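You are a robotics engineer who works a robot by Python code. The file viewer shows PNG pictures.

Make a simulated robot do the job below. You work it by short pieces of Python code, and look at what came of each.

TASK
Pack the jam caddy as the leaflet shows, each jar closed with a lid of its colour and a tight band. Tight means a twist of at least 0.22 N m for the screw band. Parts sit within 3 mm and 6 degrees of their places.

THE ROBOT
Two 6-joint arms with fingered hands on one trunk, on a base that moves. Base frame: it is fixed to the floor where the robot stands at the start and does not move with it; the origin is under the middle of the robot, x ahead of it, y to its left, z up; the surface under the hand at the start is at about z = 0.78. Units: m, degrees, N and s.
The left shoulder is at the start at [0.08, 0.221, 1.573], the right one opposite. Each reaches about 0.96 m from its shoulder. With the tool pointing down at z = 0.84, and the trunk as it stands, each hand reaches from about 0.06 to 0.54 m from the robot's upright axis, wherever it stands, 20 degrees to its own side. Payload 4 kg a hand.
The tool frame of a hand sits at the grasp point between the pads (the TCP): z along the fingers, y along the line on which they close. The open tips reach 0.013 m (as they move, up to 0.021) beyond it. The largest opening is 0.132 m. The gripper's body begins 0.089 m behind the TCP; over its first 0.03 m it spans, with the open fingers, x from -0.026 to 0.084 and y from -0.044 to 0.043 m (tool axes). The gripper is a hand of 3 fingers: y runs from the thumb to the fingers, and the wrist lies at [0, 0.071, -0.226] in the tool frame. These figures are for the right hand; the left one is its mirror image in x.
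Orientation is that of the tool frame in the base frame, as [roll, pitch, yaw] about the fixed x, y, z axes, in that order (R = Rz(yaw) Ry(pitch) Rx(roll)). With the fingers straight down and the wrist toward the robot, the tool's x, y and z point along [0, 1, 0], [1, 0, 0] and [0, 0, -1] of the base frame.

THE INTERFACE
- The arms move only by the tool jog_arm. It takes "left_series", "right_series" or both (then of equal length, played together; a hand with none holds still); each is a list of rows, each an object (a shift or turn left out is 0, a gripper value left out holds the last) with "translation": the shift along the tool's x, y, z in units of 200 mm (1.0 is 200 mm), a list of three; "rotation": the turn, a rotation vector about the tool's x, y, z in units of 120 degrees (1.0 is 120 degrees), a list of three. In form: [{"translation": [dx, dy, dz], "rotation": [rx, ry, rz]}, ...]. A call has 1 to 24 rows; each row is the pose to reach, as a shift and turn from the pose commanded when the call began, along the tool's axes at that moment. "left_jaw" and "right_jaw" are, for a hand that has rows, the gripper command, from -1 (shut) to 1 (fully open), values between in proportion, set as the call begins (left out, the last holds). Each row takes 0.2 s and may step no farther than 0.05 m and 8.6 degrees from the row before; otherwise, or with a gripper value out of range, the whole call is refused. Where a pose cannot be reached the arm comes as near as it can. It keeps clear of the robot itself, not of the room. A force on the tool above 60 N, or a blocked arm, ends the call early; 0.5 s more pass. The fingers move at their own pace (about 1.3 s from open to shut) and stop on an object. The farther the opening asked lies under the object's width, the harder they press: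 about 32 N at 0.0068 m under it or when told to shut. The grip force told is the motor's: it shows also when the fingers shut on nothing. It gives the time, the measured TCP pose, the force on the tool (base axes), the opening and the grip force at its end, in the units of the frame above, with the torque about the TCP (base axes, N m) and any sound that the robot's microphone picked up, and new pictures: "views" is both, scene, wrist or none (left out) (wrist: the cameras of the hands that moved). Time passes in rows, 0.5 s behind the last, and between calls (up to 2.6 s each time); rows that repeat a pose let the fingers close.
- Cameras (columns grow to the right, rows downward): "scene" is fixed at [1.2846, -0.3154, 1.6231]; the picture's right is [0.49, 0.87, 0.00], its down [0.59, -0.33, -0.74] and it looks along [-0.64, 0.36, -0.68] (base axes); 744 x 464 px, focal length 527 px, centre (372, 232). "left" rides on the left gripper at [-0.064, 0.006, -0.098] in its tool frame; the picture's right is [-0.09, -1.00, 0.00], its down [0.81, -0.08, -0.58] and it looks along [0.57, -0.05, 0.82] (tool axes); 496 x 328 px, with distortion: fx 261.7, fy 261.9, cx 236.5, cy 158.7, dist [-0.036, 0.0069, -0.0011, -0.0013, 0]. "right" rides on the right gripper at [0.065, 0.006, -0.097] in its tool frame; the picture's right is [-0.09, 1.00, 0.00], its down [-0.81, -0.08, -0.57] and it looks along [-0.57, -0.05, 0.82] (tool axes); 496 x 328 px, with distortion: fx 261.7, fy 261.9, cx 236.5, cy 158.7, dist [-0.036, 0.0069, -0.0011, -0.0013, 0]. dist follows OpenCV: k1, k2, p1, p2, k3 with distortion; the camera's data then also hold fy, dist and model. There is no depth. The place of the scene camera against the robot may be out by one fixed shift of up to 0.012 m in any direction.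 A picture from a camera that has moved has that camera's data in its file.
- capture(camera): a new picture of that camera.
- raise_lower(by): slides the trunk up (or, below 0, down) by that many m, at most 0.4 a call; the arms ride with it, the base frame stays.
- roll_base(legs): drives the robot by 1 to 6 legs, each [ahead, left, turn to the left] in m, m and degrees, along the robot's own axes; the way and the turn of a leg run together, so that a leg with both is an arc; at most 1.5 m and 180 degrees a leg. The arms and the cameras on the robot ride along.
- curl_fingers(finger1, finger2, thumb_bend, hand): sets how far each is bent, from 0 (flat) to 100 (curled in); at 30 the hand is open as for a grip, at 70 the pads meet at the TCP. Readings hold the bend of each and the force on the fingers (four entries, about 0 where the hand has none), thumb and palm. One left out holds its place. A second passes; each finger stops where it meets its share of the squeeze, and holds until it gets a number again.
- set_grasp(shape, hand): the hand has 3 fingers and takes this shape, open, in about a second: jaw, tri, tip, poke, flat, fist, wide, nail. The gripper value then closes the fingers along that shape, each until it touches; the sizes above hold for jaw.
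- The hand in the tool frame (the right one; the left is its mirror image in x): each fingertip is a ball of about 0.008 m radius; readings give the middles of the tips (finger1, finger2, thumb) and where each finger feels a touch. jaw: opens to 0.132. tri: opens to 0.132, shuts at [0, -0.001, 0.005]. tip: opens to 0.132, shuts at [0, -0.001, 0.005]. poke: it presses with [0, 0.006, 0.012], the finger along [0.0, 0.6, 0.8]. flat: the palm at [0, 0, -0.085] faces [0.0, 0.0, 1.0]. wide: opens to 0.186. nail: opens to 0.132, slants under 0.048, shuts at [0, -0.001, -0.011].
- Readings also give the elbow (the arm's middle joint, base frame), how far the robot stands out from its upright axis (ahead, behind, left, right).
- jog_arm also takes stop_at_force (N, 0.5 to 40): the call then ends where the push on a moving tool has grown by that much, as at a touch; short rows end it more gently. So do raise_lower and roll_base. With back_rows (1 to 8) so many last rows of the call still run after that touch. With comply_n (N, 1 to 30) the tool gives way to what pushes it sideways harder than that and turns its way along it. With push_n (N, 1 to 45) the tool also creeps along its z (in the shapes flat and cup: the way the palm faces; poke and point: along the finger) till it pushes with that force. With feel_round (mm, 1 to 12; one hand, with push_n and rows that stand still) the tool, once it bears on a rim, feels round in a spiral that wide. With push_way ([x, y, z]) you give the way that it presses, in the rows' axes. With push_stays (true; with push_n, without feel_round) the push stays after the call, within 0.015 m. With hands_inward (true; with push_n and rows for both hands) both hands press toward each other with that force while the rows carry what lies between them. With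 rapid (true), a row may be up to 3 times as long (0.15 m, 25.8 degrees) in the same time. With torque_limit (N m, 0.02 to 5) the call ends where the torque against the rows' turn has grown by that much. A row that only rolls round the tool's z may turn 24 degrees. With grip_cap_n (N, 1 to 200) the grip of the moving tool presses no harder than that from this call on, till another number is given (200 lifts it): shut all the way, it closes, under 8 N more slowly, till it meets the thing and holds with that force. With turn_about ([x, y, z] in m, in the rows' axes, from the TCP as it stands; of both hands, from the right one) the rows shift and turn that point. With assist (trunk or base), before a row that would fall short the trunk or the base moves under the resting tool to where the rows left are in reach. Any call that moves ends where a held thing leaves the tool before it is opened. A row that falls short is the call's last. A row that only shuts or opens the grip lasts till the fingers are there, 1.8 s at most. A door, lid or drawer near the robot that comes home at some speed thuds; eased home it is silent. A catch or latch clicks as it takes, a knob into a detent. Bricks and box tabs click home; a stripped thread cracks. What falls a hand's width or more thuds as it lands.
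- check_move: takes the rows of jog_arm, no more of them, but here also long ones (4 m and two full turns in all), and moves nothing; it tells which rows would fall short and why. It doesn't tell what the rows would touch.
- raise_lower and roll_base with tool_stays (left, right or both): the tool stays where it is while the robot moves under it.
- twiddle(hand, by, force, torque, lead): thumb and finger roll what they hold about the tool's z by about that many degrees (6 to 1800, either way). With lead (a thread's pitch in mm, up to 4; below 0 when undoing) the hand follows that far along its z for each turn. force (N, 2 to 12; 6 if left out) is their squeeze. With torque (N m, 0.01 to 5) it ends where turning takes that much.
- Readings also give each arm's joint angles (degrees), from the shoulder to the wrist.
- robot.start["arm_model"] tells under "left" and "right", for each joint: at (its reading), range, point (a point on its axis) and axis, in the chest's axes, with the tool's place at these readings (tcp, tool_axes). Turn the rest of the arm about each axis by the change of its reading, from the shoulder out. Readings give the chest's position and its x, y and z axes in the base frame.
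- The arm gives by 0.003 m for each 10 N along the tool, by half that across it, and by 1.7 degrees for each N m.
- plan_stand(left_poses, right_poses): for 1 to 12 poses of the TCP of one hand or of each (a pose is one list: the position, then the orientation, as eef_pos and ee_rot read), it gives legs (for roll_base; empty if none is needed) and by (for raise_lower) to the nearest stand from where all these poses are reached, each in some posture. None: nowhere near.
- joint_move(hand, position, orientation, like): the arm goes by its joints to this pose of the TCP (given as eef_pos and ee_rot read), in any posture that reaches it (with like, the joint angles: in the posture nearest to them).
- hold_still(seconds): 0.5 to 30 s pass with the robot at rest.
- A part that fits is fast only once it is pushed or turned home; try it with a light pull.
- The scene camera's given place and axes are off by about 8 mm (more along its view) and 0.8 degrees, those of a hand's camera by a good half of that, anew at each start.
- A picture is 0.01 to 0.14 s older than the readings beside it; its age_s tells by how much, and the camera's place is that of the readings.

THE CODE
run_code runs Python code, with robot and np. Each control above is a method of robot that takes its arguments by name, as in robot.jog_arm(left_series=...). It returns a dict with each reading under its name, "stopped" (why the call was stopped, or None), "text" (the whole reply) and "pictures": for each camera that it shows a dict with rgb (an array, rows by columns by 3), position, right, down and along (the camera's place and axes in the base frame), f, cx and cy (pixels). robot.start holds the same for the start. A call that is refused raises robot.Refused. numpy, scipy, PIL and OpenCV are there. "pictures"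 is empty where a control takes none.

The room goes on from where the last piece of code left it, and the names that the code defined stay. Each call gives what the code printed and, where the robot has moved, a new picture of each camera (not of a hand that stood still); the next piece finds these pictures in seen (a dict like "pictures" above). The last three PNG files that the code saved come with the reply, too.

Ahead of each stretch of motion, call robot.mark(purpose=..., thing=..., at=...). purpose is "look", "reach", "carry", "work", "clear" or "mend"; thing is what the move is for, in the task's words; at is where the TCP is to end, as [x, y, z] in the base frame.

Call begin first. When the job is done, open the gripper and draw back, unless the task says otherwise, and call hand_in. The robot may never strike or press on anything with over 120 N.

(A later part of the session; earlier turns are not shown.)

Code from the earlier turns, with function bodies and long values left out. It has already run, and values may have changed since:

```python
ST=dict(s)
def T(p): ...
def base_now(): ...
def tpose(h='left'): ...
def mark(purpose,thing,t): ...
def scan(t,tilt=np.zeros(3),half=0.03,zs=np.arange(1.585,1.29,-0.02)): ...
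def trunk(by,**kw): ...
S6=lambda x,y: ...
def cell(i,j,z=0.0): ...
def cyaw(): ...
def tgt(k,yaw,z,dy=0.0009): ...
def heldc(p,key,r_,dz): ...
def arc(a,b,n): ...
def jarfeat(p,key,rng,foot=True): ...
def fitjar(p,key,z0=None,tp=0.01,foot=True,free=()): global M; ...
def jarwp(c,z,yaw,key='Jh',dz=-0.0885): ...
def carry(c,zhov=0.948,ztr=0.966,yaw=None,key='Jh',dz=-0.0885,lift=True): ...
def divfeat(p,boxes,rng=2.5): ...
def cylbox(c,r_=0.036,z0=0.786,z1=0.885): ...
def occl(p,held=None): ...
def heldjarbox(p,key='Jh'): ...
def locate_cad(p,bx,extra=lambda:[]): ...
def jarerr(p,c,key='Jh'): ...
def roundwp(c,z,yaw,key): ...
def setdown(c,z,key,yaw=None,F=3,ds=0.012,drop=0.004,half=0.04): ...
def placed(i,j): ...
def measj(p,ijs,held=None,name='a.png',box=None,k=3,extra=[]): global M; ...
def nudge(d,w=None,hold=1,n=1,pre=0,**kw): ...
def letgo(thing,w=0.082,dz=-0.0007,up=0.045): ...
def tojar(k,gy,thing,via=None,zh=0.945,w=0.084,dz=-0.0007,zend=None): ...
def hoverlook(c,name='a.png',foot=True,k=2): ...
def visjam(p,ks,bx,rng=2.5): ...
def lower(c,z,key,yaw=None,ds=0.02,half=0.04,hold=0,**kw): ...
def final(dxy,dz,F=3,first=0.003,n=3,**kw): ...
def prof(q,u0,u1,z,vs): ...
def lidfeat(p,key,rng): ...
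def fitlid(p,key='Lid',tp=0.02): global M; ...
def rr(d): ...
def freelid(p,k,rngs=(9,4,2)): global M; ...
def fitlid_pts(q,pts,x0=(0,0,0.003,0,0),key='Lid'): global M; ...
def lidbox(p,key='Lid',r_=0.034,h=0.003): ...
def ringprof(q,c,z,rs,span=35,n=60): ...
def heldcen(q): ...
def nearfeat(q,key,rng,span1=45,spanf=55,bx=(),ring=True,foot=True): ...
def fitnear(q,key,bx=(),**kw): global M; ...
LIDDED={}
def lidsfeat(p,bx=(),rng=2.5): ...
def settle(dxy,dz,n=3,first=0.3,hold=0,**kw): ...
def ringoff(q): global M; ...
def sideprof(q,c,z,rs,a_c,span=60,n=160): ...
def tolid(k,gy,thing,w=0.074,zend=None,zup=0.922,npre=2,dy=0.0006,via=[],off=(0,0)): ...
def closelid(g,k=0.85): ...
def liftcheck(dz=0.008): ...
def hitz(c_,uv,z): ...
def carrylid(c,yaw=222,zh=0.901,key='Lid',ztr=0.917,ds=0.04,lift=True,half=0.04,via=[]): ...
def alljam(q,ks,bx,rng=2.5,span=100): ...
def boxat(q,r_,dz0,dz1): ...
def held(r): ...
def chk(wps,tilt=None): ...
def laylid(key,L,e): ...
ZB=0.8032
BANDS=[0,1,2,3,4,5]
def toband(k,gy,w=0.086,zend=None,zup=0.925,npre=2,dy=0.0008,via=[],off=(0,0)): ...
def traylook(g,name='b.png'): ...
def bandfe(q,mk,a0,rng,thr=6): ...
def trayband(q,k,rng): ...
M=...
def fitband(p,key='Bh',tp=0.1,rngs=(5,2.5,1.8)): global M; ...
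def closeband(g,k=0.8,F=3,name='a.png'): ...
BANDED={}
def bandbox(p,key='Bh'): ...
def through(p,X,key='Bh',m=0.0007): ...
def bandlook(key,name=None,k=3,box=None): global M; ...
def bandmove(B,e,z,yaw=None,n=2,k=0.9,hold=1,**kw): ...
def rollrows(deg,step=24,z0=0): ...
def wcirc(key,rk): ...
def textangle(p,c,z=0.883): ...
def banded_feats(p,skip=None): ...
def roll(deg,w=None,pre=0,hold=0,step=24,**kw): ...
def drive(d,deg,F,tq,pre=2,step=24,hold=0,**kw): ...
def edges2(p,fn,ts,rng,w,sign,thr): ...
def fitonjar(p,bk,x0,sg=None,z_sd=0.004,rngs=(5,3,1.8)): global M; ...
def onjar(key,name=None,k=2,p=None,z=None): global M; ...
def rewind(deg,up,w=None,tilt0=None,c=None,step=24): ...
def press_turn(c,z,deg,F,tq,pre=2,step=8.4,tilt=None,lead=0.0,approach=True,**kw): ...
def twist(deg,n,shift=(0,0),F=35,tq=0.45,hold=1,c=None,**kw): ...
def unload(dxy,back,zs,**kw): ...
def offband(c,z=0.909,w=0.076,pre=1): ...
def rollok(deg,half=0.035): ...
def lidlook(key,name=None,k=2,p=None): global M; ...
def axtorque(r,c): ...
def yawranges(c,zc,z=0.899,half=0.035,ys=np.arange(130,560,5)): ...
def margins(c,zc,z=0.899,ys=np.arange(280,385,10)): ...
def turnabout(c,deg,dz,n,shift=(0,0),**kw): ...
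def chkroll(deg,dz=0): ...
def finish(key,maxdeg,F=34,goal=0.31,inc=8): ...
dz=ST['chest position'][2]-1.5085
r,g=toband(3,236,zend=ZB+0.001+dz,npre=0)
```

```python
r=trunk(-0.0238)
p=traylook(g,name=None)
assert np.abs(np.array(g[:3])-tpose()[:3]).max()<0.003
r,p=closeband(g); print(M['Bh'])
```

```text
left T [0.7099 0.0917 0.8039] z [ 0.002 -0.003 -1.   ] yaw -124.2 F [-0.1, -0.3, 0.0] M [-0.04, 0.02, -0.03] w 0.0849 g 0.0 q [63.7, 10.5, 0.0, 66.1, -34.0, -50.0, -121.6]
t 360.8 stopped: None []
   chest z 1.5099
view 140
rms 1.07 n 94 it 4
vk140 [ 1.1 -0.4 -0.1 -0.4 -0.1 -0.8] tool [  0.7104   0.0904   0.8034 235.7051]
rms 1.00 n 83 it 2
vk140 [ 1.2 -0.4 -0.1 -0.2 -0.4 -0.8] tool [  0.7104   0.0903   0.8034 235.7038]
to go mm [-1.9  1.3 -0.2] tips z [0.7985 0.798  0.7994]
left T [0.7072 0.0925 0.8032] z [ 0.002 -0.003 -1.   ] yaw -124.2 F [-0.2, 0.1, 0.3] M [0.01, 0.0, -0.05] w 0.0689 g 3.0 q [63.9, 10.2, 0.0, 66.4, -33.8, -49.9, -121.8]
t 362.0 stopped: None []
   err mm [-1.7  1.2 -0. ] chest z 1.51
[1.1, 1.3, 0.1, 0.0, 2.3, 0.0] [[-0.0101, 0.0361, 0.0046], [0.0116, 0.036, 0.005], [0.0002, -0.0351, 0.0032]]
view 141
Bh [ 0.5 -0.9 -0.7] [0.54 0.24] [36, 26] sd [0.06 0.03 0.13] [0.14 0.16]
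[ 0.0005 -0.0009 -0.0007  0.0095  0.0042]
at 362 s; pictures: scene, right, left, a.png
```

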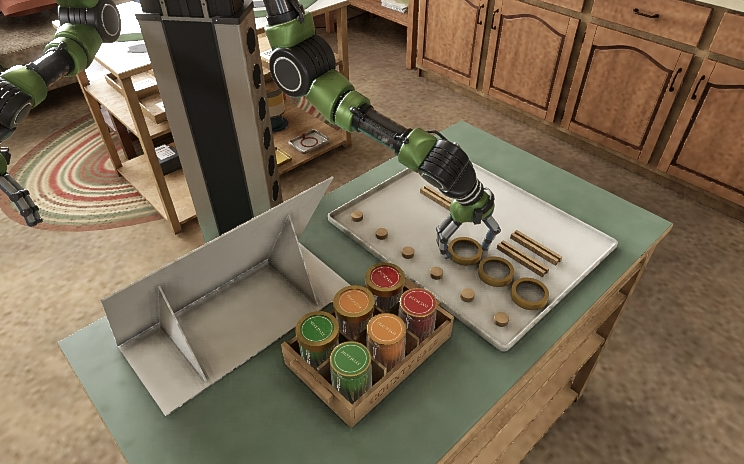

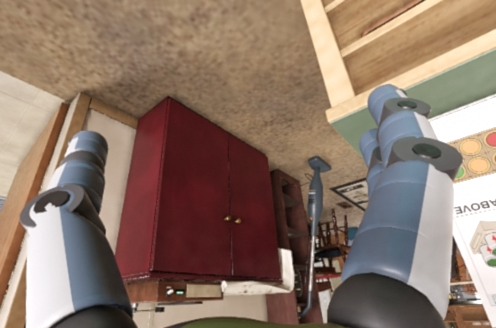

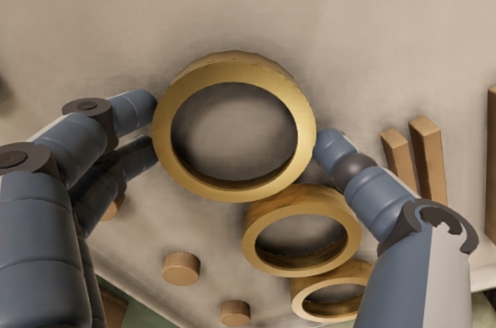

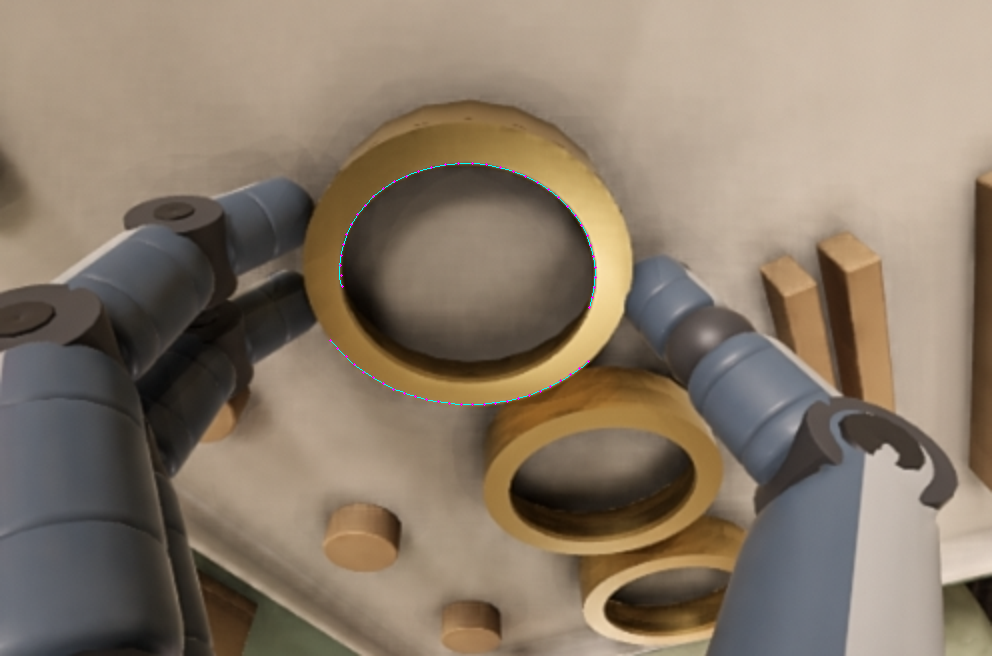

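```python
def tipgap(key,yaw,w=0.069):
    c=M[LIDDED[key]][:2]; y=np.array([np.cos(np.radians(yaw)),np.sin(np.radians(yaw))]); x=np.array([-y[1],y[0]]); c=c-0.0008*y; o=[]
    for k in LIDDED:
        if k!=key:
            rn=0.0368 if k in BANDED else 0.0335
            o.append(min(np.linalg.norm(c+a*x+b*y-M[LIDDED[k]][:2]) for a,b in[(0.012,w/2+0.0085),(-0.012,w/2+0.0085),(0,-w/2-0.009)])-rn-0.008)
    return round(min(o)*1000,1)
BANDS.remove(3); key='J10'; cj=(M[key][:2]+M[LIDDED[key]][:2])/2
print([(y,tipgap(key,y),tipgap(key,y,0.076)) for y in range(218,244,2)])
mark('carry','screw band',[cj[0],cj[1],0.891])
r=carrylid(cj,yaw=235,zh=0.9035,key='Bh',ztr=0.92,ds=0.044,half=0.045)
p,B,e=bandlook(key,name='a.png',k=2)
```

```text
[(218, np.float64(1.0), np.float64(-0.8)), (220, np.float64(2.1), np.float64(0.4)), (222, np.float64(3.1), np.float64(1.7)), (224, np.float64(4.3), np.float64(3.0)), (226, np.float64(5.5), np.float64(4.4)), (228, np.float64(6.7), np.float64(5.6)), (230, np.float64(5.5), np.float64(4.2)), (232, np.float64(4.3), np.float64(2.8)), (234, np.float64(3.2), np.float64(1.6)), (236, np.float64(2.2), np.float64(0.3)), (238, np.float64(1.2), np.float64(-0.8)), (240, np.float64(0.3), np.float64(-1.9)), (242, np.float64(-0.5), np.float64(-2.8))]
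audit n=10 stretch 0.640 jointmargin 37 bend>=51 stand 0.057 column 0.132 jump 8 ok
left T [ 0.7855 -0.1454  0.9012] z [-0.003 -0.011 -1.   ] yaw -124.6 F [0.8, -0.3, 0.4] M [0.03, -0.04, -0.01] w 0.0685 g 3.1 q [35.0, 21.0, 0.0, 68.3, -37.8, -77.0, -104.7]
t 364.8 stopped: None []
   err mm [ 1.1  0.  -2.9] chest z 1.5107
view 142
Bh [ 0.5 -0.7 -0.6] [0.46 0.45] [36, 26] sd [0.06 0.03 0.13] [0.14 0.15]
vk142 [-0.8  0.1  0.9 -0.   0.4  0. ] n 46 tool [  0.7847  -0.1453   0.9026 235.3388]
tmp moved [-0.4  0.1] sd [0.12 0.15] [24]
band top [ 0.7847 -0.1462  0.9021] tilt [ 0.36 -0.01] | bottom-lid [ 0.3 -0. ] bottom-jar [0.  0.5] lid moved [0.2 0. ] 43 jar off cell [ 0.9 -1.4]
at 365 s; pictures: scene, left, a.png
```

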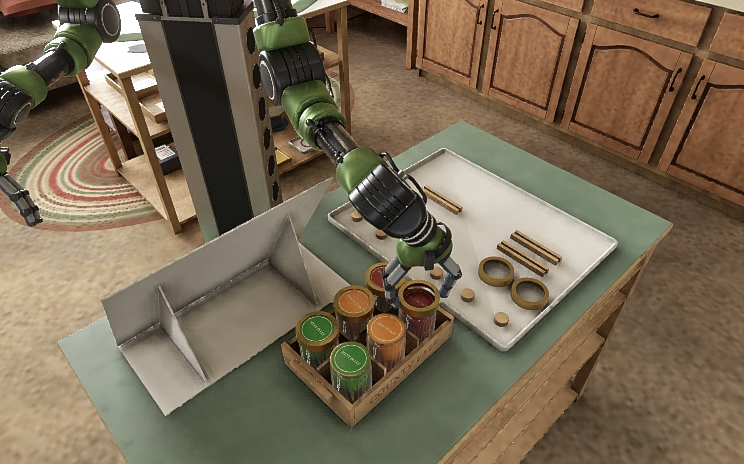

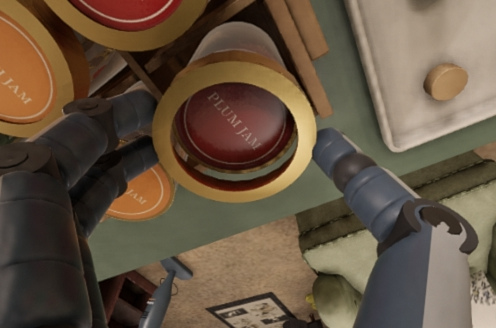

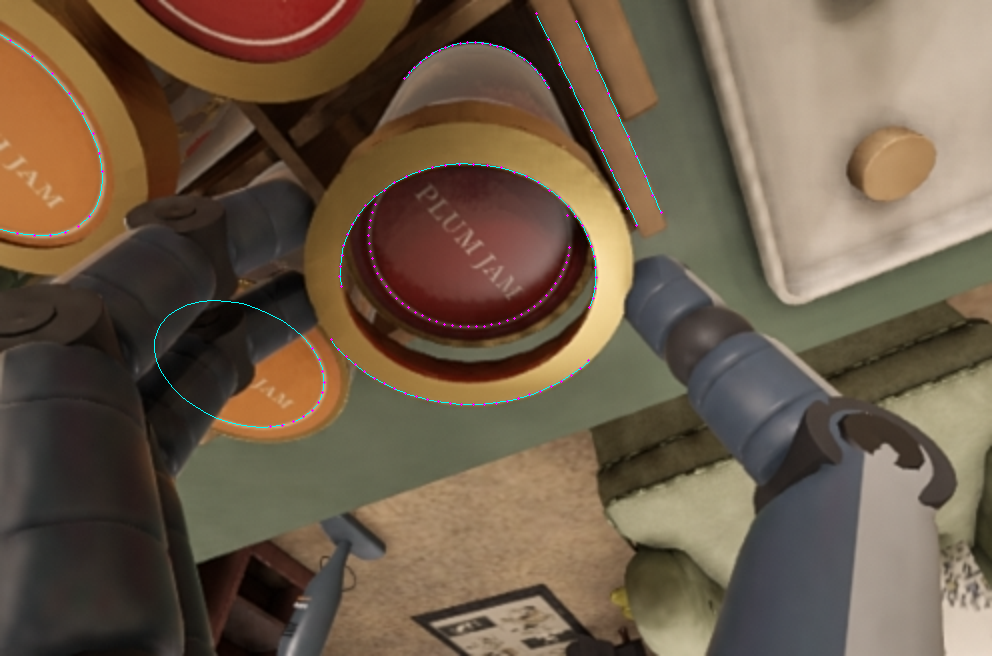

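```python
r=nudge([-0.0009,-0.0002,-0.016],n=8,hold=0,stop_at_force=2); print(r['left_finger forces'])
p,B,e=bandlook(key,name='a.png',k=2)
```

```text
left T [ 0.7846 -0.1452  0.8919] z [-0.003 -0.013 -1.   ] yaw -124.6 F [-0.2, 0.4, 0.4] M [0.01, 0.0, 0.04] w 0.0683 g 3.4 q [35.0, 21.2, 0.0, 66.0, -38.1, -75.4, -103.4]
t 367.1 stopped: stopped in row 8 (left hand): the force on the tool changed by as much as was asked; the commanded pose now lies on the row's line, as far along as the tool got []
   err mm [0.8 0.3 5.3] chest z 1.5106
[1.5, 1.8, 0.0, 0.0, 2.7, 0.0]
view 143
Bh [ 0.2 -0.6 -0. ] [0.55 0.22] [36, 26] sd [0.06 0.03 0.12] [0.14 0.15]
vk143 [-0.6 -0.  -0.8  0.4 -0.   0.4] n 48 tool [  0.7842  -0.1455   0.8913 235.3536]
tmp moved [-0.4  0.2] sd [0.14 0.15] [22]
band top [ 0.784  -0.1462  0.8913] tilt [0.13 0.07] | bottom-lid [-0.4  0. ] bottom-jar [-0.6  0.4] lid moved [ 0. -0.] 39 jar off cell [ 0.8 -1.3]
at 367 s; pictures: scene, left, a.png
```

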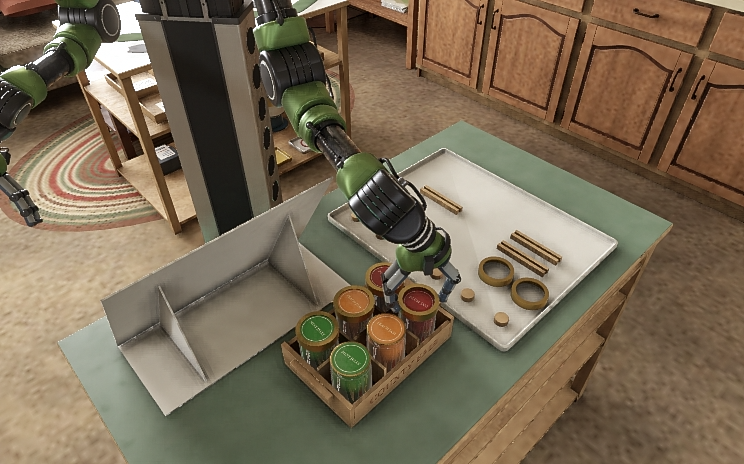

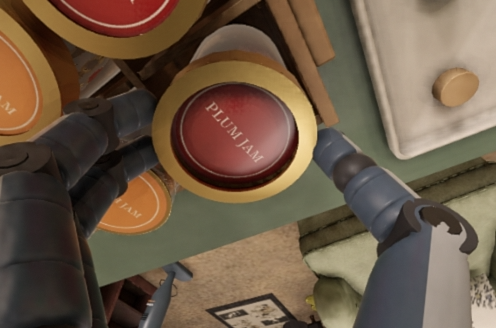

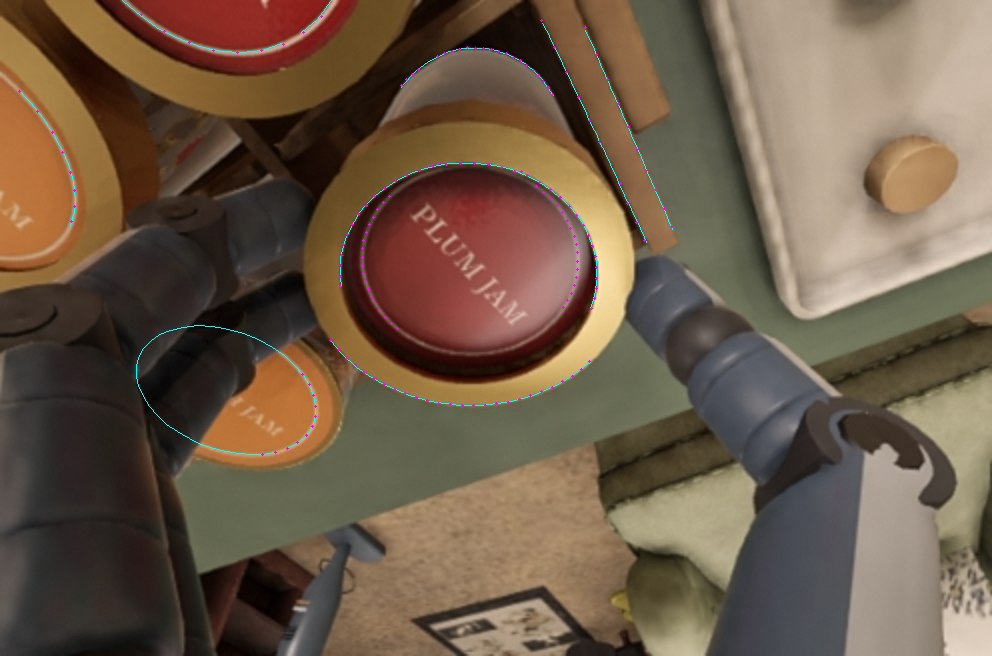

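```python
mark('work','screw band',tpose())
r=turnabout(M[LIDDED[key]],11,-0.001,2,shift=(0,0.0003),hold=1); print(r['left_finger forces'])
p,B,e=bandlook(key); print(textangle(p,M[LIDDED[key]]))
assert abs(B[2]-0.8908)<0.0012
c=M[LIDDED[key]][:2].copy(); M['B10']=np.array([c[0],c[1],0.8906,0,0])
r=offband(c,pre=2)
chkroll(-285); chkroll(-285,0.012); rollok(-285)
p=lidlook(key,name='a.png')
```

```text
audit n=2 stretch 0.644 jointmargin 43 bend>=68 stand 0.048 column 0.149 jump 5 ok
left T [ 0.7849 -0.1449  0.8919] z [-0.005 -0.012 -1.   ] yaw -135.9 F [-0.2, 0.8, 0.6] M [0.0, -0.01, 0.02] w 0.0687 g 2.4 q [35.7, 19.0, 0.0, 69.3, -35.1, -69.0, -114.1]
t 368.1 stopped: None []
   err mm [0.6 0.3 1.6] chest z 1.5107
[1.1, 1.7, 0.0, 0.1, 2.6, 0.0]
view 144
Bh [ 0.3 -0.6 -0.2] [0.6  0.26] [35, 26] sd [0.06 0.03 0.12] [0.14 0.15]
vk144 [-0.9 -0.5  0.   0.2  0.7  0.5] n 47 tool [  0.7846  -0.1453   0.8912 224.0969]
tmp moved [-0.2  0.3] sd [0.13 0.14] [23]
band top [ 0.7845 -0.1459  0.8911] tilt [0.13 0.1 ] | bottom-lid [-0.2  0. ] bottom-jar [-0.3  0.5] lid moved [0.4 0.2] 33 jar off cell [ 1.1 -1.2]
8.220312560132072
left T [ 0.7842 -0.1473  0.9089] z [ 0.003  0.005 -1.   ] yaw -136.0 F [0.8, 0.0, -0.4] M [-0.01, -0.02, 0.02] w 0.0749 g 0.1 q [35.1, 18.7, 0.0, 72.7, -35.8, -71.8, -115.4]
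t 370.3 stopped: None []
   err mm [-0.5 -1.3 -0.1] chest z 1.5106
every row is in reach
left fingertips at the last pose, as now bent (base frame): [[0.757, 0.071, 0.904], [0.749, 0.048, 0.904], [0.842, 0.033, 0.905]]
every row is in reach
left fingertips at the last pose, as now bent (base frame): [[0.757, 0.071, 0.892], [0.749, 0.048, 0.892], [0.842, 0.033, 0.893]]
audit n=36 stretch 0.719 jointmargin 5 bend>=57 stand 0.056 column 0.142 jump 10 NOT OK
view 145
vk145 [-0.7 -0.1  0.4  0.2  0.5  0.4] n 54 tool [  0.7843  -0.1467   0.9095 224.0501]
lid off cell [ 0.9 -0.6] hand-lid [-0.3 -0.8] text 8.1 60
at 370 s; pictures: scene, left, a.png
```

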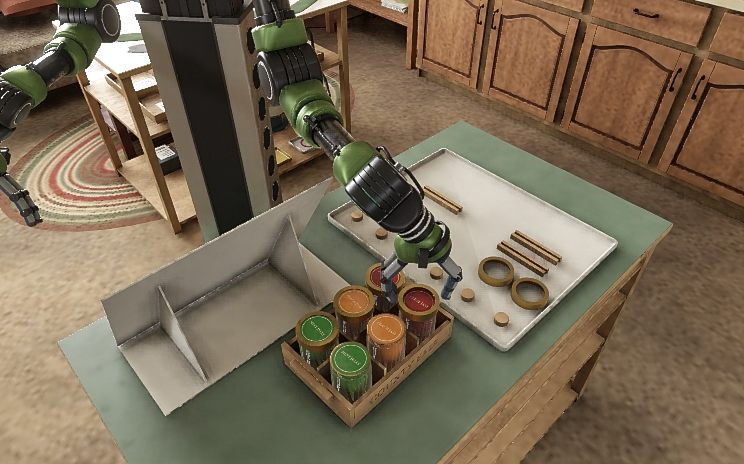

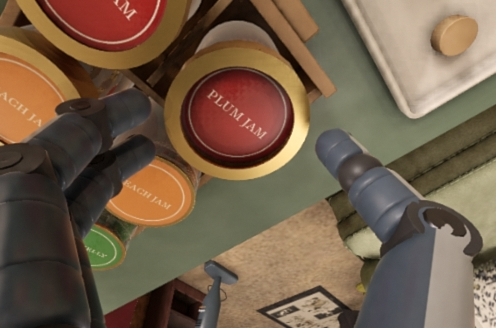

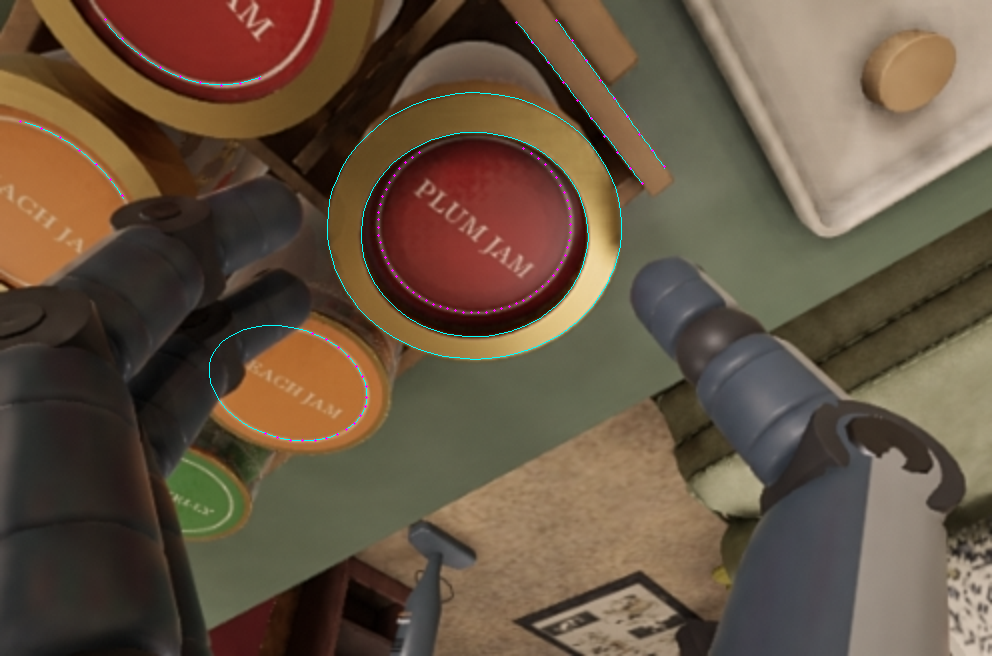

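```python
def chkfine(a0,a1,dz):
    rows=[{'translation':[0,0,dz/0.2],'rotation':[0,0,float(a/120)]} for a in np.linspace(a0,a1,24)]
    t=robot.check_move(left_series=rows)['text']; print(t.split('\n')[0][:600]); return t.startswith('every row')
ok=chkfine(-70,-190,0) and chkfine(-70,-190,0.012); chkfine(-70,-190,0.017); chkfine(-70,-190,0.022)
if ok:
    r=roll(-285,w=0.045,hold=1,step=20)
    p=lidlook(key,name='a.png')
```

```text
every row is in reach
every row is in reach
every row is in reach
left hand would fall short: row 9, 10, 11, 12, 13, 14, 15 (row 9: the arm is stretched; short by 0.002 m and 5.0 degrees; another posture of the arm reaches the last pose; with assist the robot looks for a place from which the rows are in reach)
left T [ 0.7839 -0.1467  0.9077] z [ 0.     0.004 -1.   ] yaw 149.1 F [1.4, 0.5, 0.6] M [-0.03, 0.01, 0.01] w 0.0448 g 0.0 q [44.9, 14.4, 0.0, 78.6, 19.1, -57.3, 149.1]
t 374.8 stopped: None []
   fingers [0.0, 0.0, 0.0, 0.0, 0.0, 0.0] None [[-0.0128, 0.0306, 0.0056], [0.0125, 0.0318, 0.005], [0.0003, -0.0312, 0.0038]]
view 146
vk146 [-0.9  0.4  0.1  0.7 -0.1 -0. ] n 135 tool [  0.7836  -0.1462   0.9077 149.0811]
lid off cell [ 0.9 -0.7] hand-lid [-0.9 -0.2] text 8.0 31
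at 375 s; pictures: scene, left, a.png
```

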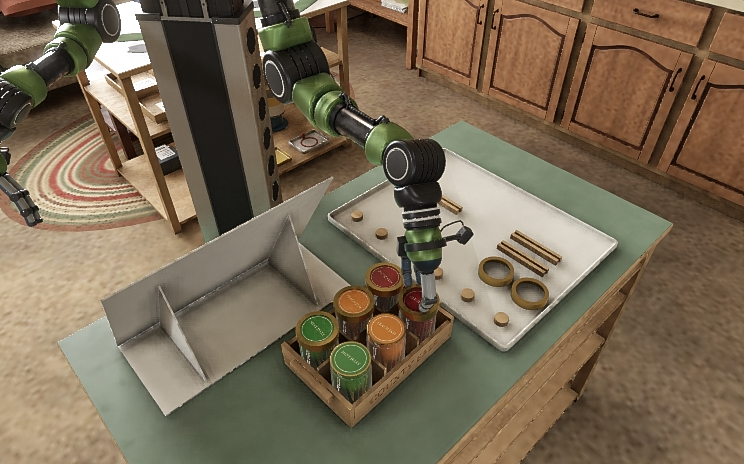

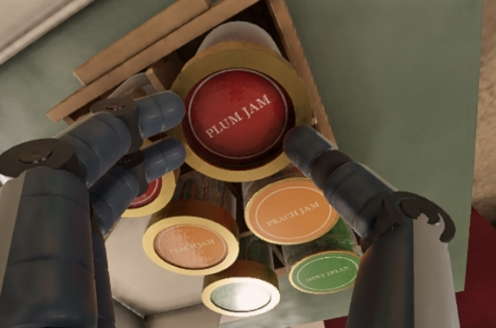

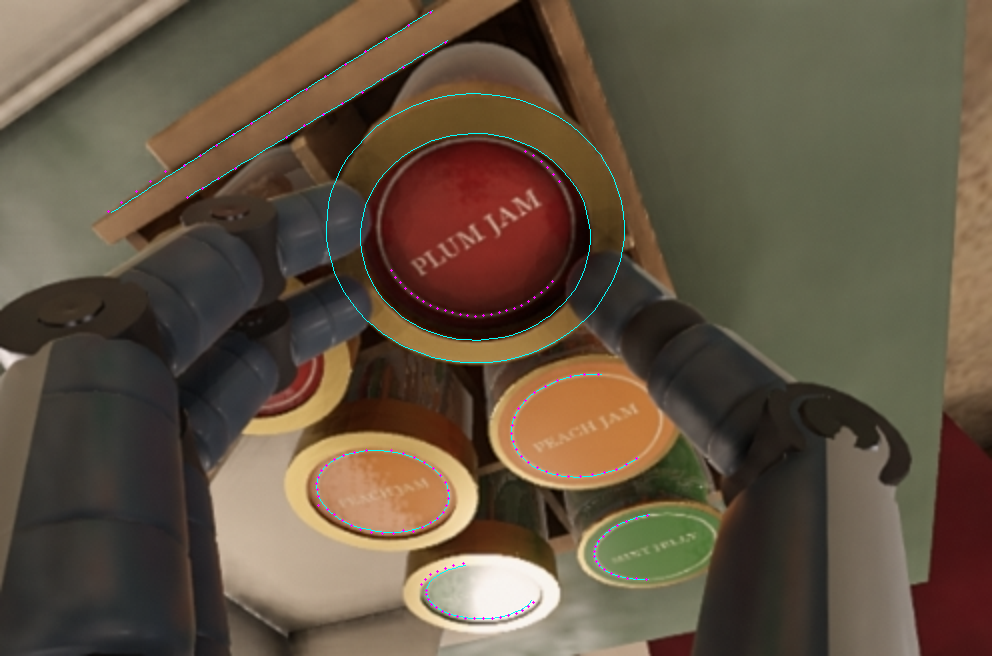

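```python
r=drive([0.0005,0.0002,-0.0035],324,F=14,tq=0.2,hold=1,step=18)
M['B10'][2]=0.8867
p=lidlook(key,name='a.png')
```

```text
left T [ 0.7866 -0.1454  0.9012] z [ 0.005  0.002 -1.   ] yaw -174.8 F [-1.4, 0.0, 12.9] M [-0.11, 0.2, 0.05] w 0.0443 g 0.1 q [39.6, 14.1, 0.0, 77.3, -12.8, -53.0, -160.1]
t 379.9 stopped: None []
   fingers [5.4, 5.0, 0.0, 0.0, 2.4, 0.1] [[-0.0113, 0.0299, 0.0138], [0.012, 0.031, 0.0138], [0.0, -0.0343, 0.0148]] [[-0.0114, 0.0303, 0.0044], [0.0125, 0.0318, 0.005], [0.0003, -0.0312, 0.0038]] None
view 147
vk147 [-1.3 -1.1  0.2  0.2 -0.1 -1.7] n 83 tool [  0.7853  -0.1467   0.9003 185.0559]
lid off cell [ 1.7 -0.6] hand-lid [-0.1 -0.7] text 8.2 15
at 380 s; pictures: scene, left, a.png
```

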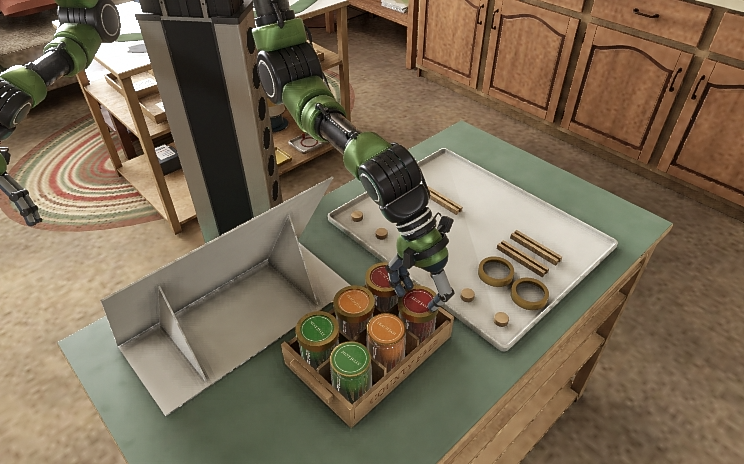

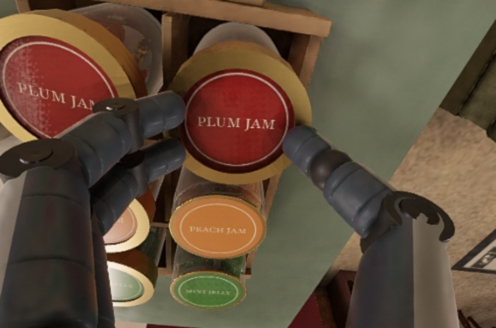

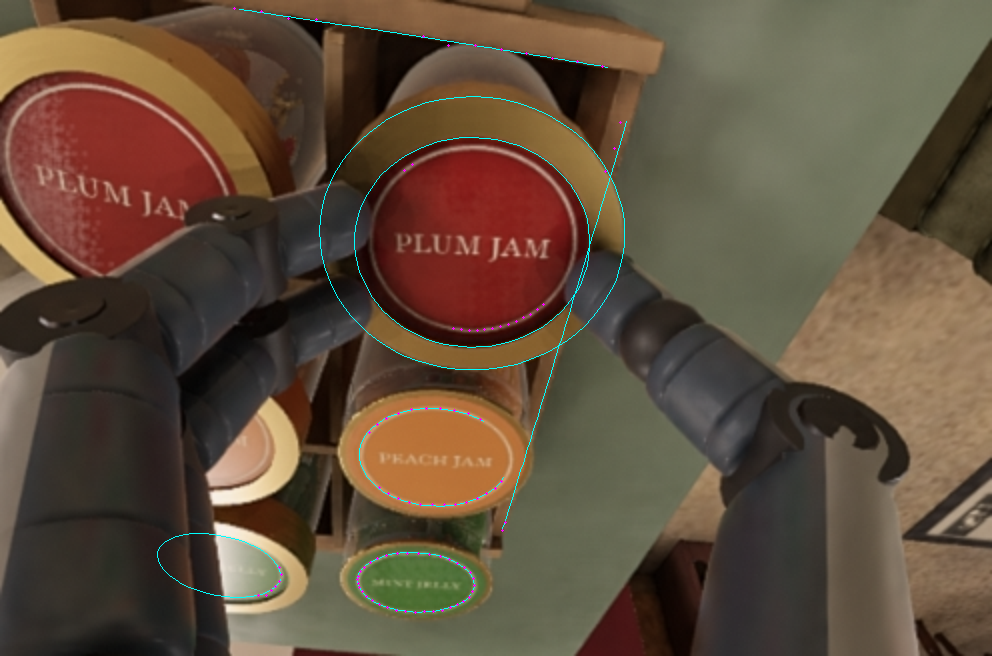

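```python
r=unload((-0.0003,0.0),0,[0.005,0.012])
assert tpose()[2]>0.9042 and max(r['left_finger forces'])<0.5
r=roll(-160,hold=1,step=20)
p=lidlook(key,name='a.png')
```

```text
left T [ 0.7854 -0.1448  0.9066] z [ 0.003  0.004 -1.   ] yaw -174.7 F [0.5, -0.9, -0.5] M [0.01, -0.01, 0.0] w 0.0461 g 0.1 q [39.7, 13.9, 0.0, 78.7, -12.5, -54.2, -160.6]
t 381.6 stopped: None []
   err mm [ 0.4  1.9 -5.7] chest z 1.5109
   fingers [0.1, 0.0, 0.0, 0.0, 0.0, 0.0] None
left T [ 0.7851 -0.1453  0.9066] z [-0.     0.006 -1.   ] yaw -15.0 F [0.4, -0.3, 0.2] M [0.02, 0.04, -0.01] w 0.0461 g 0.1 q [40.9, 45.6, 0.0, 26.5, -4.1, -111.8, -5.7]
t 384.8 stopped: None []
   fingers [0.1, 0.0, 0.1, 0.0, 0.1, 0.1] None [[-0.0115, 0.031, 0.0057], [0.0118, 0.0297, 0.0048], [-0.0007, -0.031, 0.0039]]
view 148
vk148 [-0.4 -1.1 -0.4 -0.2 -0.2  0.5] n 23 tool [  0.7841  -0.1465   0.9058 345.039 ]
lid off cell [ 1.1 -1.1] hand-lid [-0.7 -0.1] text 8.6 24
at 385 s; pictures: scene, left, a.png
```

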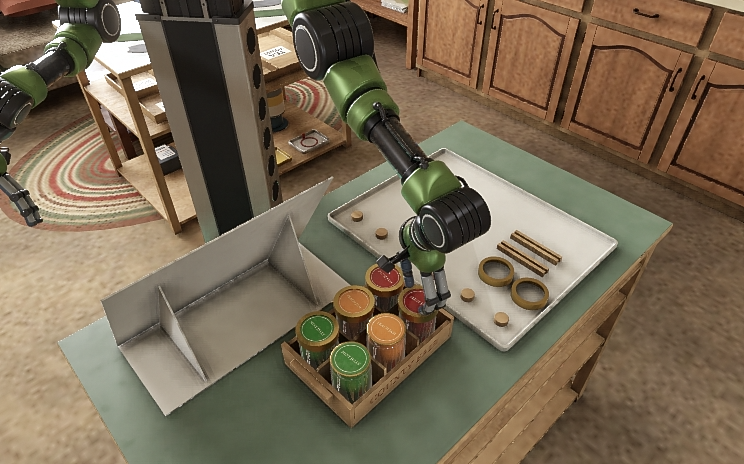

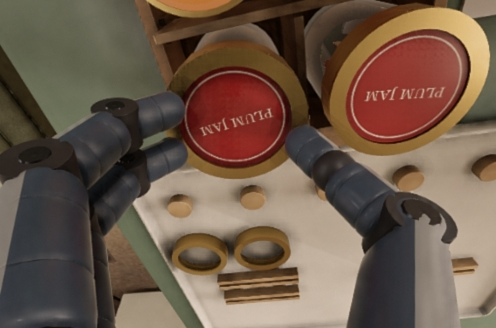

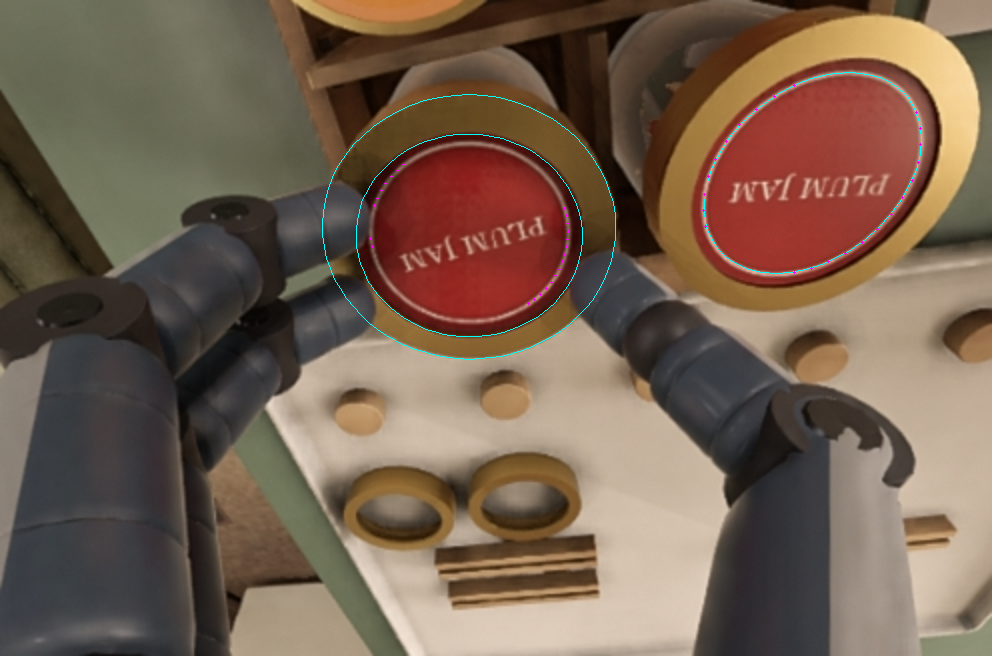

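```python
def finish(key,maxdeg,F=35,goal=0.33,inc=12):
    tot=0
    while tot<maxdeg:
        tq=axtorque(ST,M[key])
        if tq>=goal: break
        d=inc if tq<0.12 else max(3.0,(goal+0.05-tq)/0.022); d=min(d,maxdeg-tot+1e-6)
        r=drive([0,0,0],d,F=F,tq=0.6,pre=-1,step=4.1,hold=0); tot+=d
        print('   turned %.0f axis torque %.3f'%(tot,axtorque(r,M[key])))
        if r['stopped']: break
    return tot
r=drive([-0.0002,0.0,-0.005],120,F=17,tq=0.2,step=18,hold=0)
p=lidlook(key); print('axis torque %.3f'%axtorque(r,M[key]))
if not r['stopped']:
    finish(key,42)
p=lidlook(key,name='a.png')
```

```text
left T [ 0.7852 -0.1464  0.8992] z [ 0.001  0.005 -1.   ] yaw -15.0 F [-0.8, -0.4, 15.6] M [-0.05, 0.2, -0.02] w 0.0466 g 3.0 q [40.8, 50.9, 0.0, 14.6, -3.9, -105.3, -5.2]
t 385.9 stopped: None []
   fingers [3.3, 2.9, 0.1, 0.1, 8.6, 0.1] [[-0.0124, 0.0298, 0.0135], [0.011, 0.0303, 0.0148], [-0.0022, -0.0346, 0.014]] [[-0.0118, 0.03, 0.0041], [0.0118, 0.0297, 0.0048], [-0.0007, -0.031, 0.0039]] None
view 149
vk149 [-0.5 -0.2  0.6 -0.1  0.7 -0.1] n 41 tool [  0.7842  -0.1468   0.8995 345.0149]
lid off cell [ 0.6 -1.4] hand-lid [-0.  -0.1] text 8.6 52
axis torque -0.020
left T [ 0.7847 -0.1463  0.8991] z [ 0.004  0.006 -1.   ] yaw -16.5 F [0.5, 0.6, 21.3] M [-0.04, 0.09, 0.06] w 0.0466 g 3.3 q [40.7, 51.5, 0.0, 13.2, -4.9, -104.4, -6.4]
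t 386.6 stopped: None []
   fingers [5.2, 4.2, 0.1, 0.0, 11.8, 0.0] [[-0.0127, 0.0313, 0.0139], [0.0095, 0.0299, 0.0139], [-0.0018, -0.0357, 0.0141]] [[-0.0117, 0.0311, 0.0049], [0.0118, 0.0297, 0.0048], [-0.0007, -0.031, 0.0039]] None
   turned 12 axis torque 0.060
left T [ 0.7847 -0.1464  0.899 ] z [ 0.006  0.007 -1.   ] yaw -18.9 F [-1.0, 0.4, 23.4] M [-0.06, 0.15, 0.05] w 0.0467 g 2.8 q [40.3, 51.2, 0.0, 13.9, -6.3, -104.5, -8.3]
t 387.3 stopped: None []
   fingers [5.7, 4.7, 0.0, 0.0, 12.9, 0.0] [[-0.0129, 0.0308, 0.0139], [0.0086, 0.03, 0.0139], [-0.0029, -0.0359, 0.0145]] [[-0.0117, 0.0311, 0.0049], [0.0118, 0.0297, 0.0048], [-0.0007, -0.031, 0.0039]] None
   turned 24 axis torque 0.051
left T [ 0.7849 -0.1469  0.8998] z [ 0.005  0.009 -1.   ] yaw -30.9 F [-0.6, 1.6, 31.8] M [-0.01, 0.29, 0.05] w 0.0475 g 2.0 q [39.0, 48.4, 0.0, 19.3, -13.3, -105.5, -18.6]
t 388.6 stopped: None []
   fingers [7.3, 5.8, 0.0, 0.1, 19.5, 0.1] [[-0.0135, 0.0305, 0.0143], [0.0096, 0.0303, 0.0144], [-0.0033, -0.035, 0.0148]] [[-0.012, 0.031, 0.0039], [0.0118, 0.0297, 0.0048], [-0.0007, -0.031, 0.0039]] None
   turned 36 axis torque 0.051
left T [ 0.7851 -0.147   0.8997] z [ 0.005  0.007 -1.   ] yaw -36.7 F [-1.7, 1.0, 34.2] M [0.02, 0.22, 0.02] w 0.0474 g 3.2 q [38.4, 46.7, 0.0, 22.6, -16.7, -105.9, -24.0]
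t 389.5 stopped: None []
   fingers [8.3, 6.8, 0.1, 0.0, 19.1, 0.0] [[-0.0131, 0.0301, 0.0123], [0.0095, 0.029, 0.0139], [-0.0027, -0.0347, 0.0149]] [[-0.0121, 0.03, 0.0033], [0.0118, 0.0297, 0.0048], [-0.0007, -0.031, 0.0039]] None
   turned 42 axis torque 0.021
view 150
vk150 [-1.  -0.1 -0.2 -0.1 -0.1  1. ] n 27 tool [  0.7844  -0.1466   0.8992 323.3284]
lid off cell [ 1.  -1.1] hand-lid [-0.2 -0.3] text 7.0 29
at 390 s; pictures: scene, right, left, a.png
```

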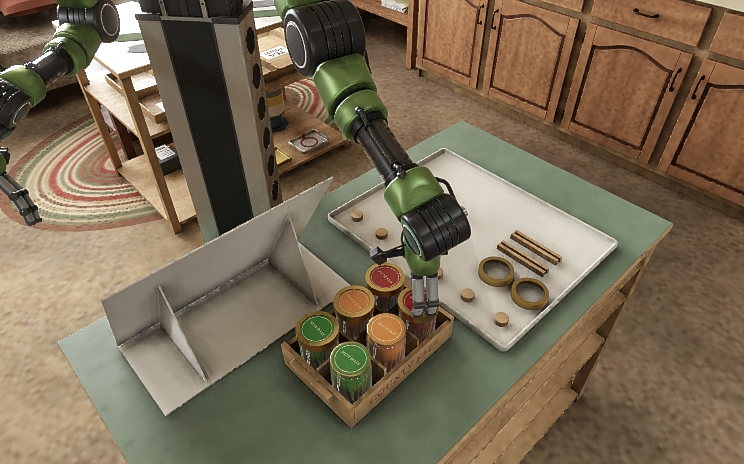

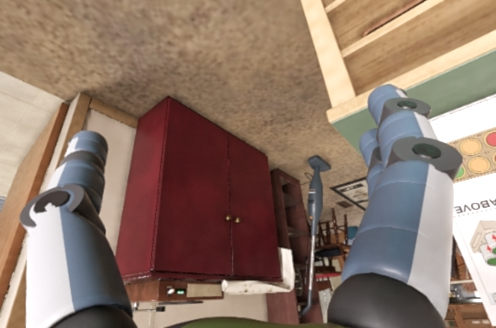

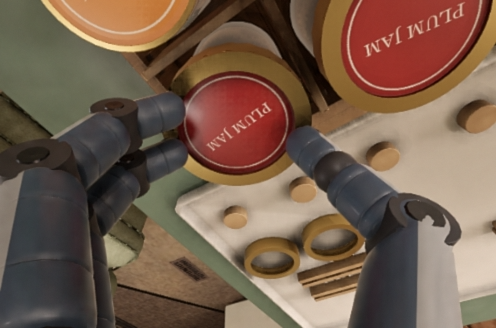

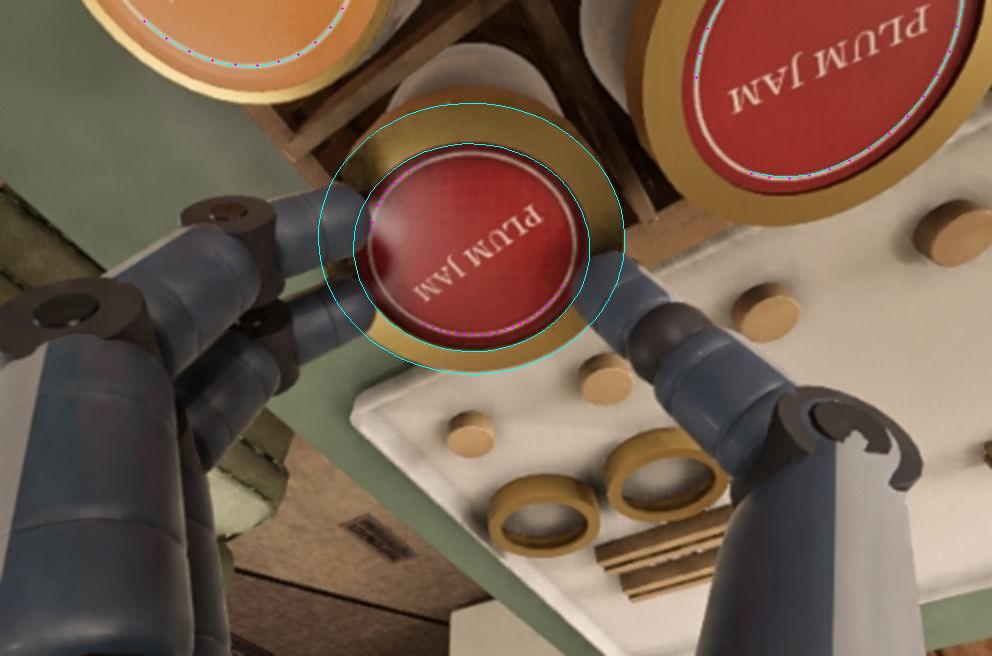

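```python
r=drive([0,0,0],98,F=30,tq=0.3,step=17,pre=-1,hold=0)
p=lidlook(key); print('axis torque %.3f'%axtorque(r,M[key]))
if not r['stopped'] and abs(tpose()[3]-225)<4:
    finish(key,42)
p=lidlook(key,name='a.png')
```

```text
left T [ 0.7841 -0.1474  0.8974] z [ 0.016  0.001 -1.   ] yaw -134.9 F [-0.1, 0.9, 27.0] M [-0.06, 0.09, 0.05] w 0.0472 g 2.7 q [35.0, 19.0, 0.0, 69.7, -36.8, -69.7, -112.4]
t 391.4 stopped: None []
   fingers [9.4, 7.3, 0.0, 0.0, 10.3, 0.0] [[-0.0128, 0.0287, 0.0131], [0.0083, 0.0281, 0.0131], [-0.003, -0.0355, 0.014]] [[-0.0124, 0.0294, 0.0039], [0.0122, 0.0296, 0.0038], [-0.0001, -0.0334, 0.003]] None
view 151
vk151 [-0.8  0.3  0.8  0.4  0.7  0.6] n 46 tool [  0.7837  -0.1469   0.8978 225.0891]
lid off cell [ 1.  -0.9] hand-lid [-1.  -0.7] text 7.3 55
axis torque 0.049
left T [ 0.7847 -0.1482  0.8962] z [ 0.018  0.001 -1.   ] yaw -146.5 F [0.0, 0.7, 34.0] M [-0.03, 0.17, 0.27] w 0.0467 g 3.1 q [36.0, 17.1, 0.0, 72.2, -32.4, -63.1, -124.1]
t 392.5 stopped: None []
   fingers [11.7, 9.1, 0.0, 0.1, 12.7, 0.1] [[-0.013, 0.0292, 0.0129], [0.0085, 0.0272, 0.0125], [-0.0018, -0.0347, 0.0138]] [[-0.0124, 0.0294, 0.0039], [0.0121, 0.0287, 0.0037], [0.0, -0.0323, 0.0033]] None
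   turned 12 axis torque 0.270
left T [ 0.7841 -0.1477  0.8971] z [ 0.016  0.003 -1.   ] yaw -151.2 F [1.3, -1.8, 32.6] M [-0.01, 0.12, 0.49] w 0.0459 g 3.5 q [36.4, 16.6, 0.0, 73.0, -30.0, -60.8, -129.3]
t 393.4 stopped: None []
   fingers [11.2, 8.5, 0.0, 0.0, 13.3, 0.1] [[-0.0118, 0.0291, 0.0131], [0.0107, 0.0269, 0.0128], [-0.0017, -0.0345, 0.0145]] [[-0.0117, 0.0296, 0.0045], [0.0121, 0.0287, 0.0037], [-0.0002, -0.0312, 0.0042]] None
   turned 17 axis torque 0.493
view 152
vk152 [-0.7 -0.1 -0.1  0.8  0.9  1.8] n 80 tool [  0.7839  -0.1486   0.8974 208.8798]
lid off cell [ 0.7 -0.9] hand-lid [-0.5 -2.3] text 5.2 46
at 393 s; pictures: scene, left, a.png
```

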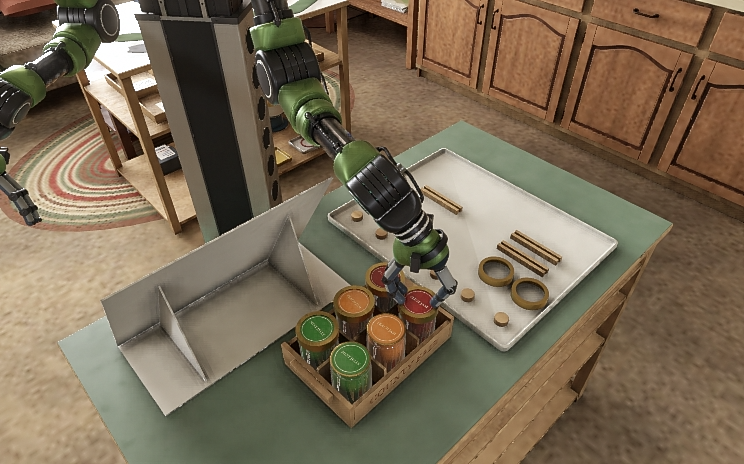

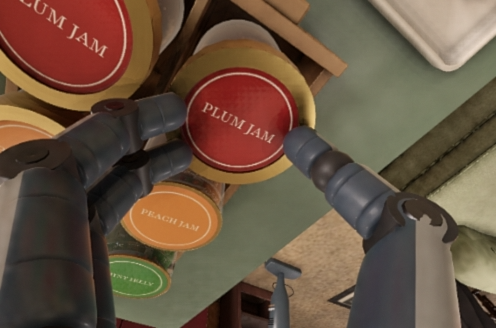

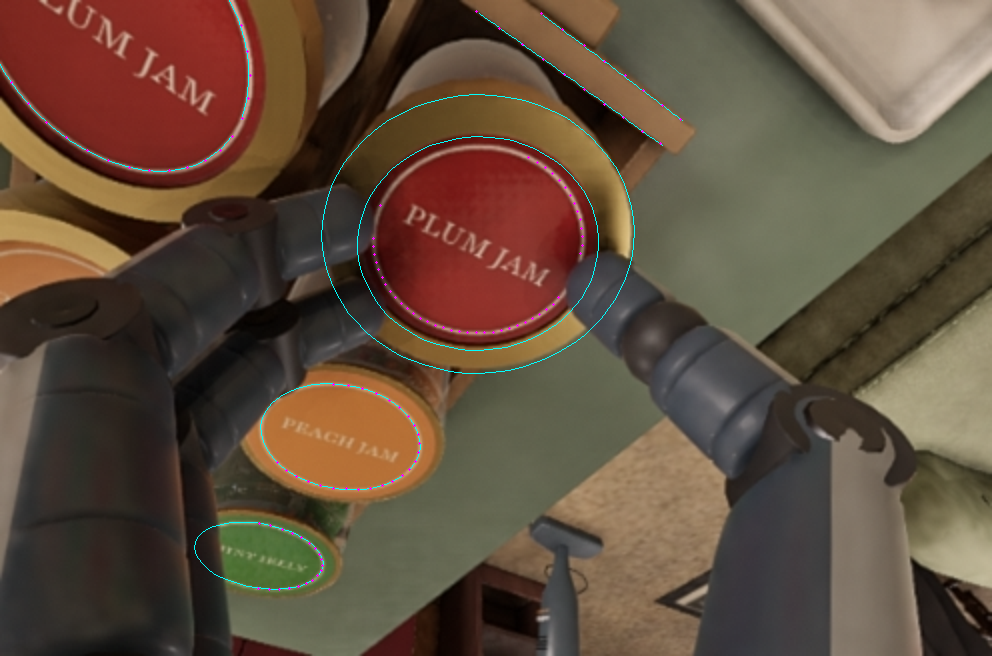

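```python
t=tpose(); mark('clear','screw band',[t[0],t[1],0.91])
r=unload((0.0,0.0),2.5,[0.003,0.006,0.0085,0.0105,0.015,0.022])
M['B10'][2]=0.8845
p=lidlook(key,name='a.png')
```

```text
left T [ 0.7821 -0.1466  0.9005] z [ 0.001  0.005 -1.   ] yaw -149.5 F [0.5, 1.2, -0.7] M [-0.01, 0.02, 0.04] w 0.045 g 0.2 q [36.2, 15.8, 0.0, 75.1, -30.5, -63.4, -128.3]
t 395.4 stopped: stopped in row 6 (left hand): the held thing left the tool; the commanded pose is now the measured one []
   err mm [ -1.8   2.  -18.9] chest z 1.5089
   fingers [0.0, 0.1, 0.1, 0.0, 0.0, 0.0] None
view 153
vk153 [-1.2 -0.  -0.4  0.9  1.3  1.1] n 73 tool [  0.7806  -0.1465   0.9001 210.5951]
lid off cell [ 0.7 -1.1] hand-lid [-3.8 -0. ] text 5.5 24
at 395 s; pictures: scene, left, a.png
```

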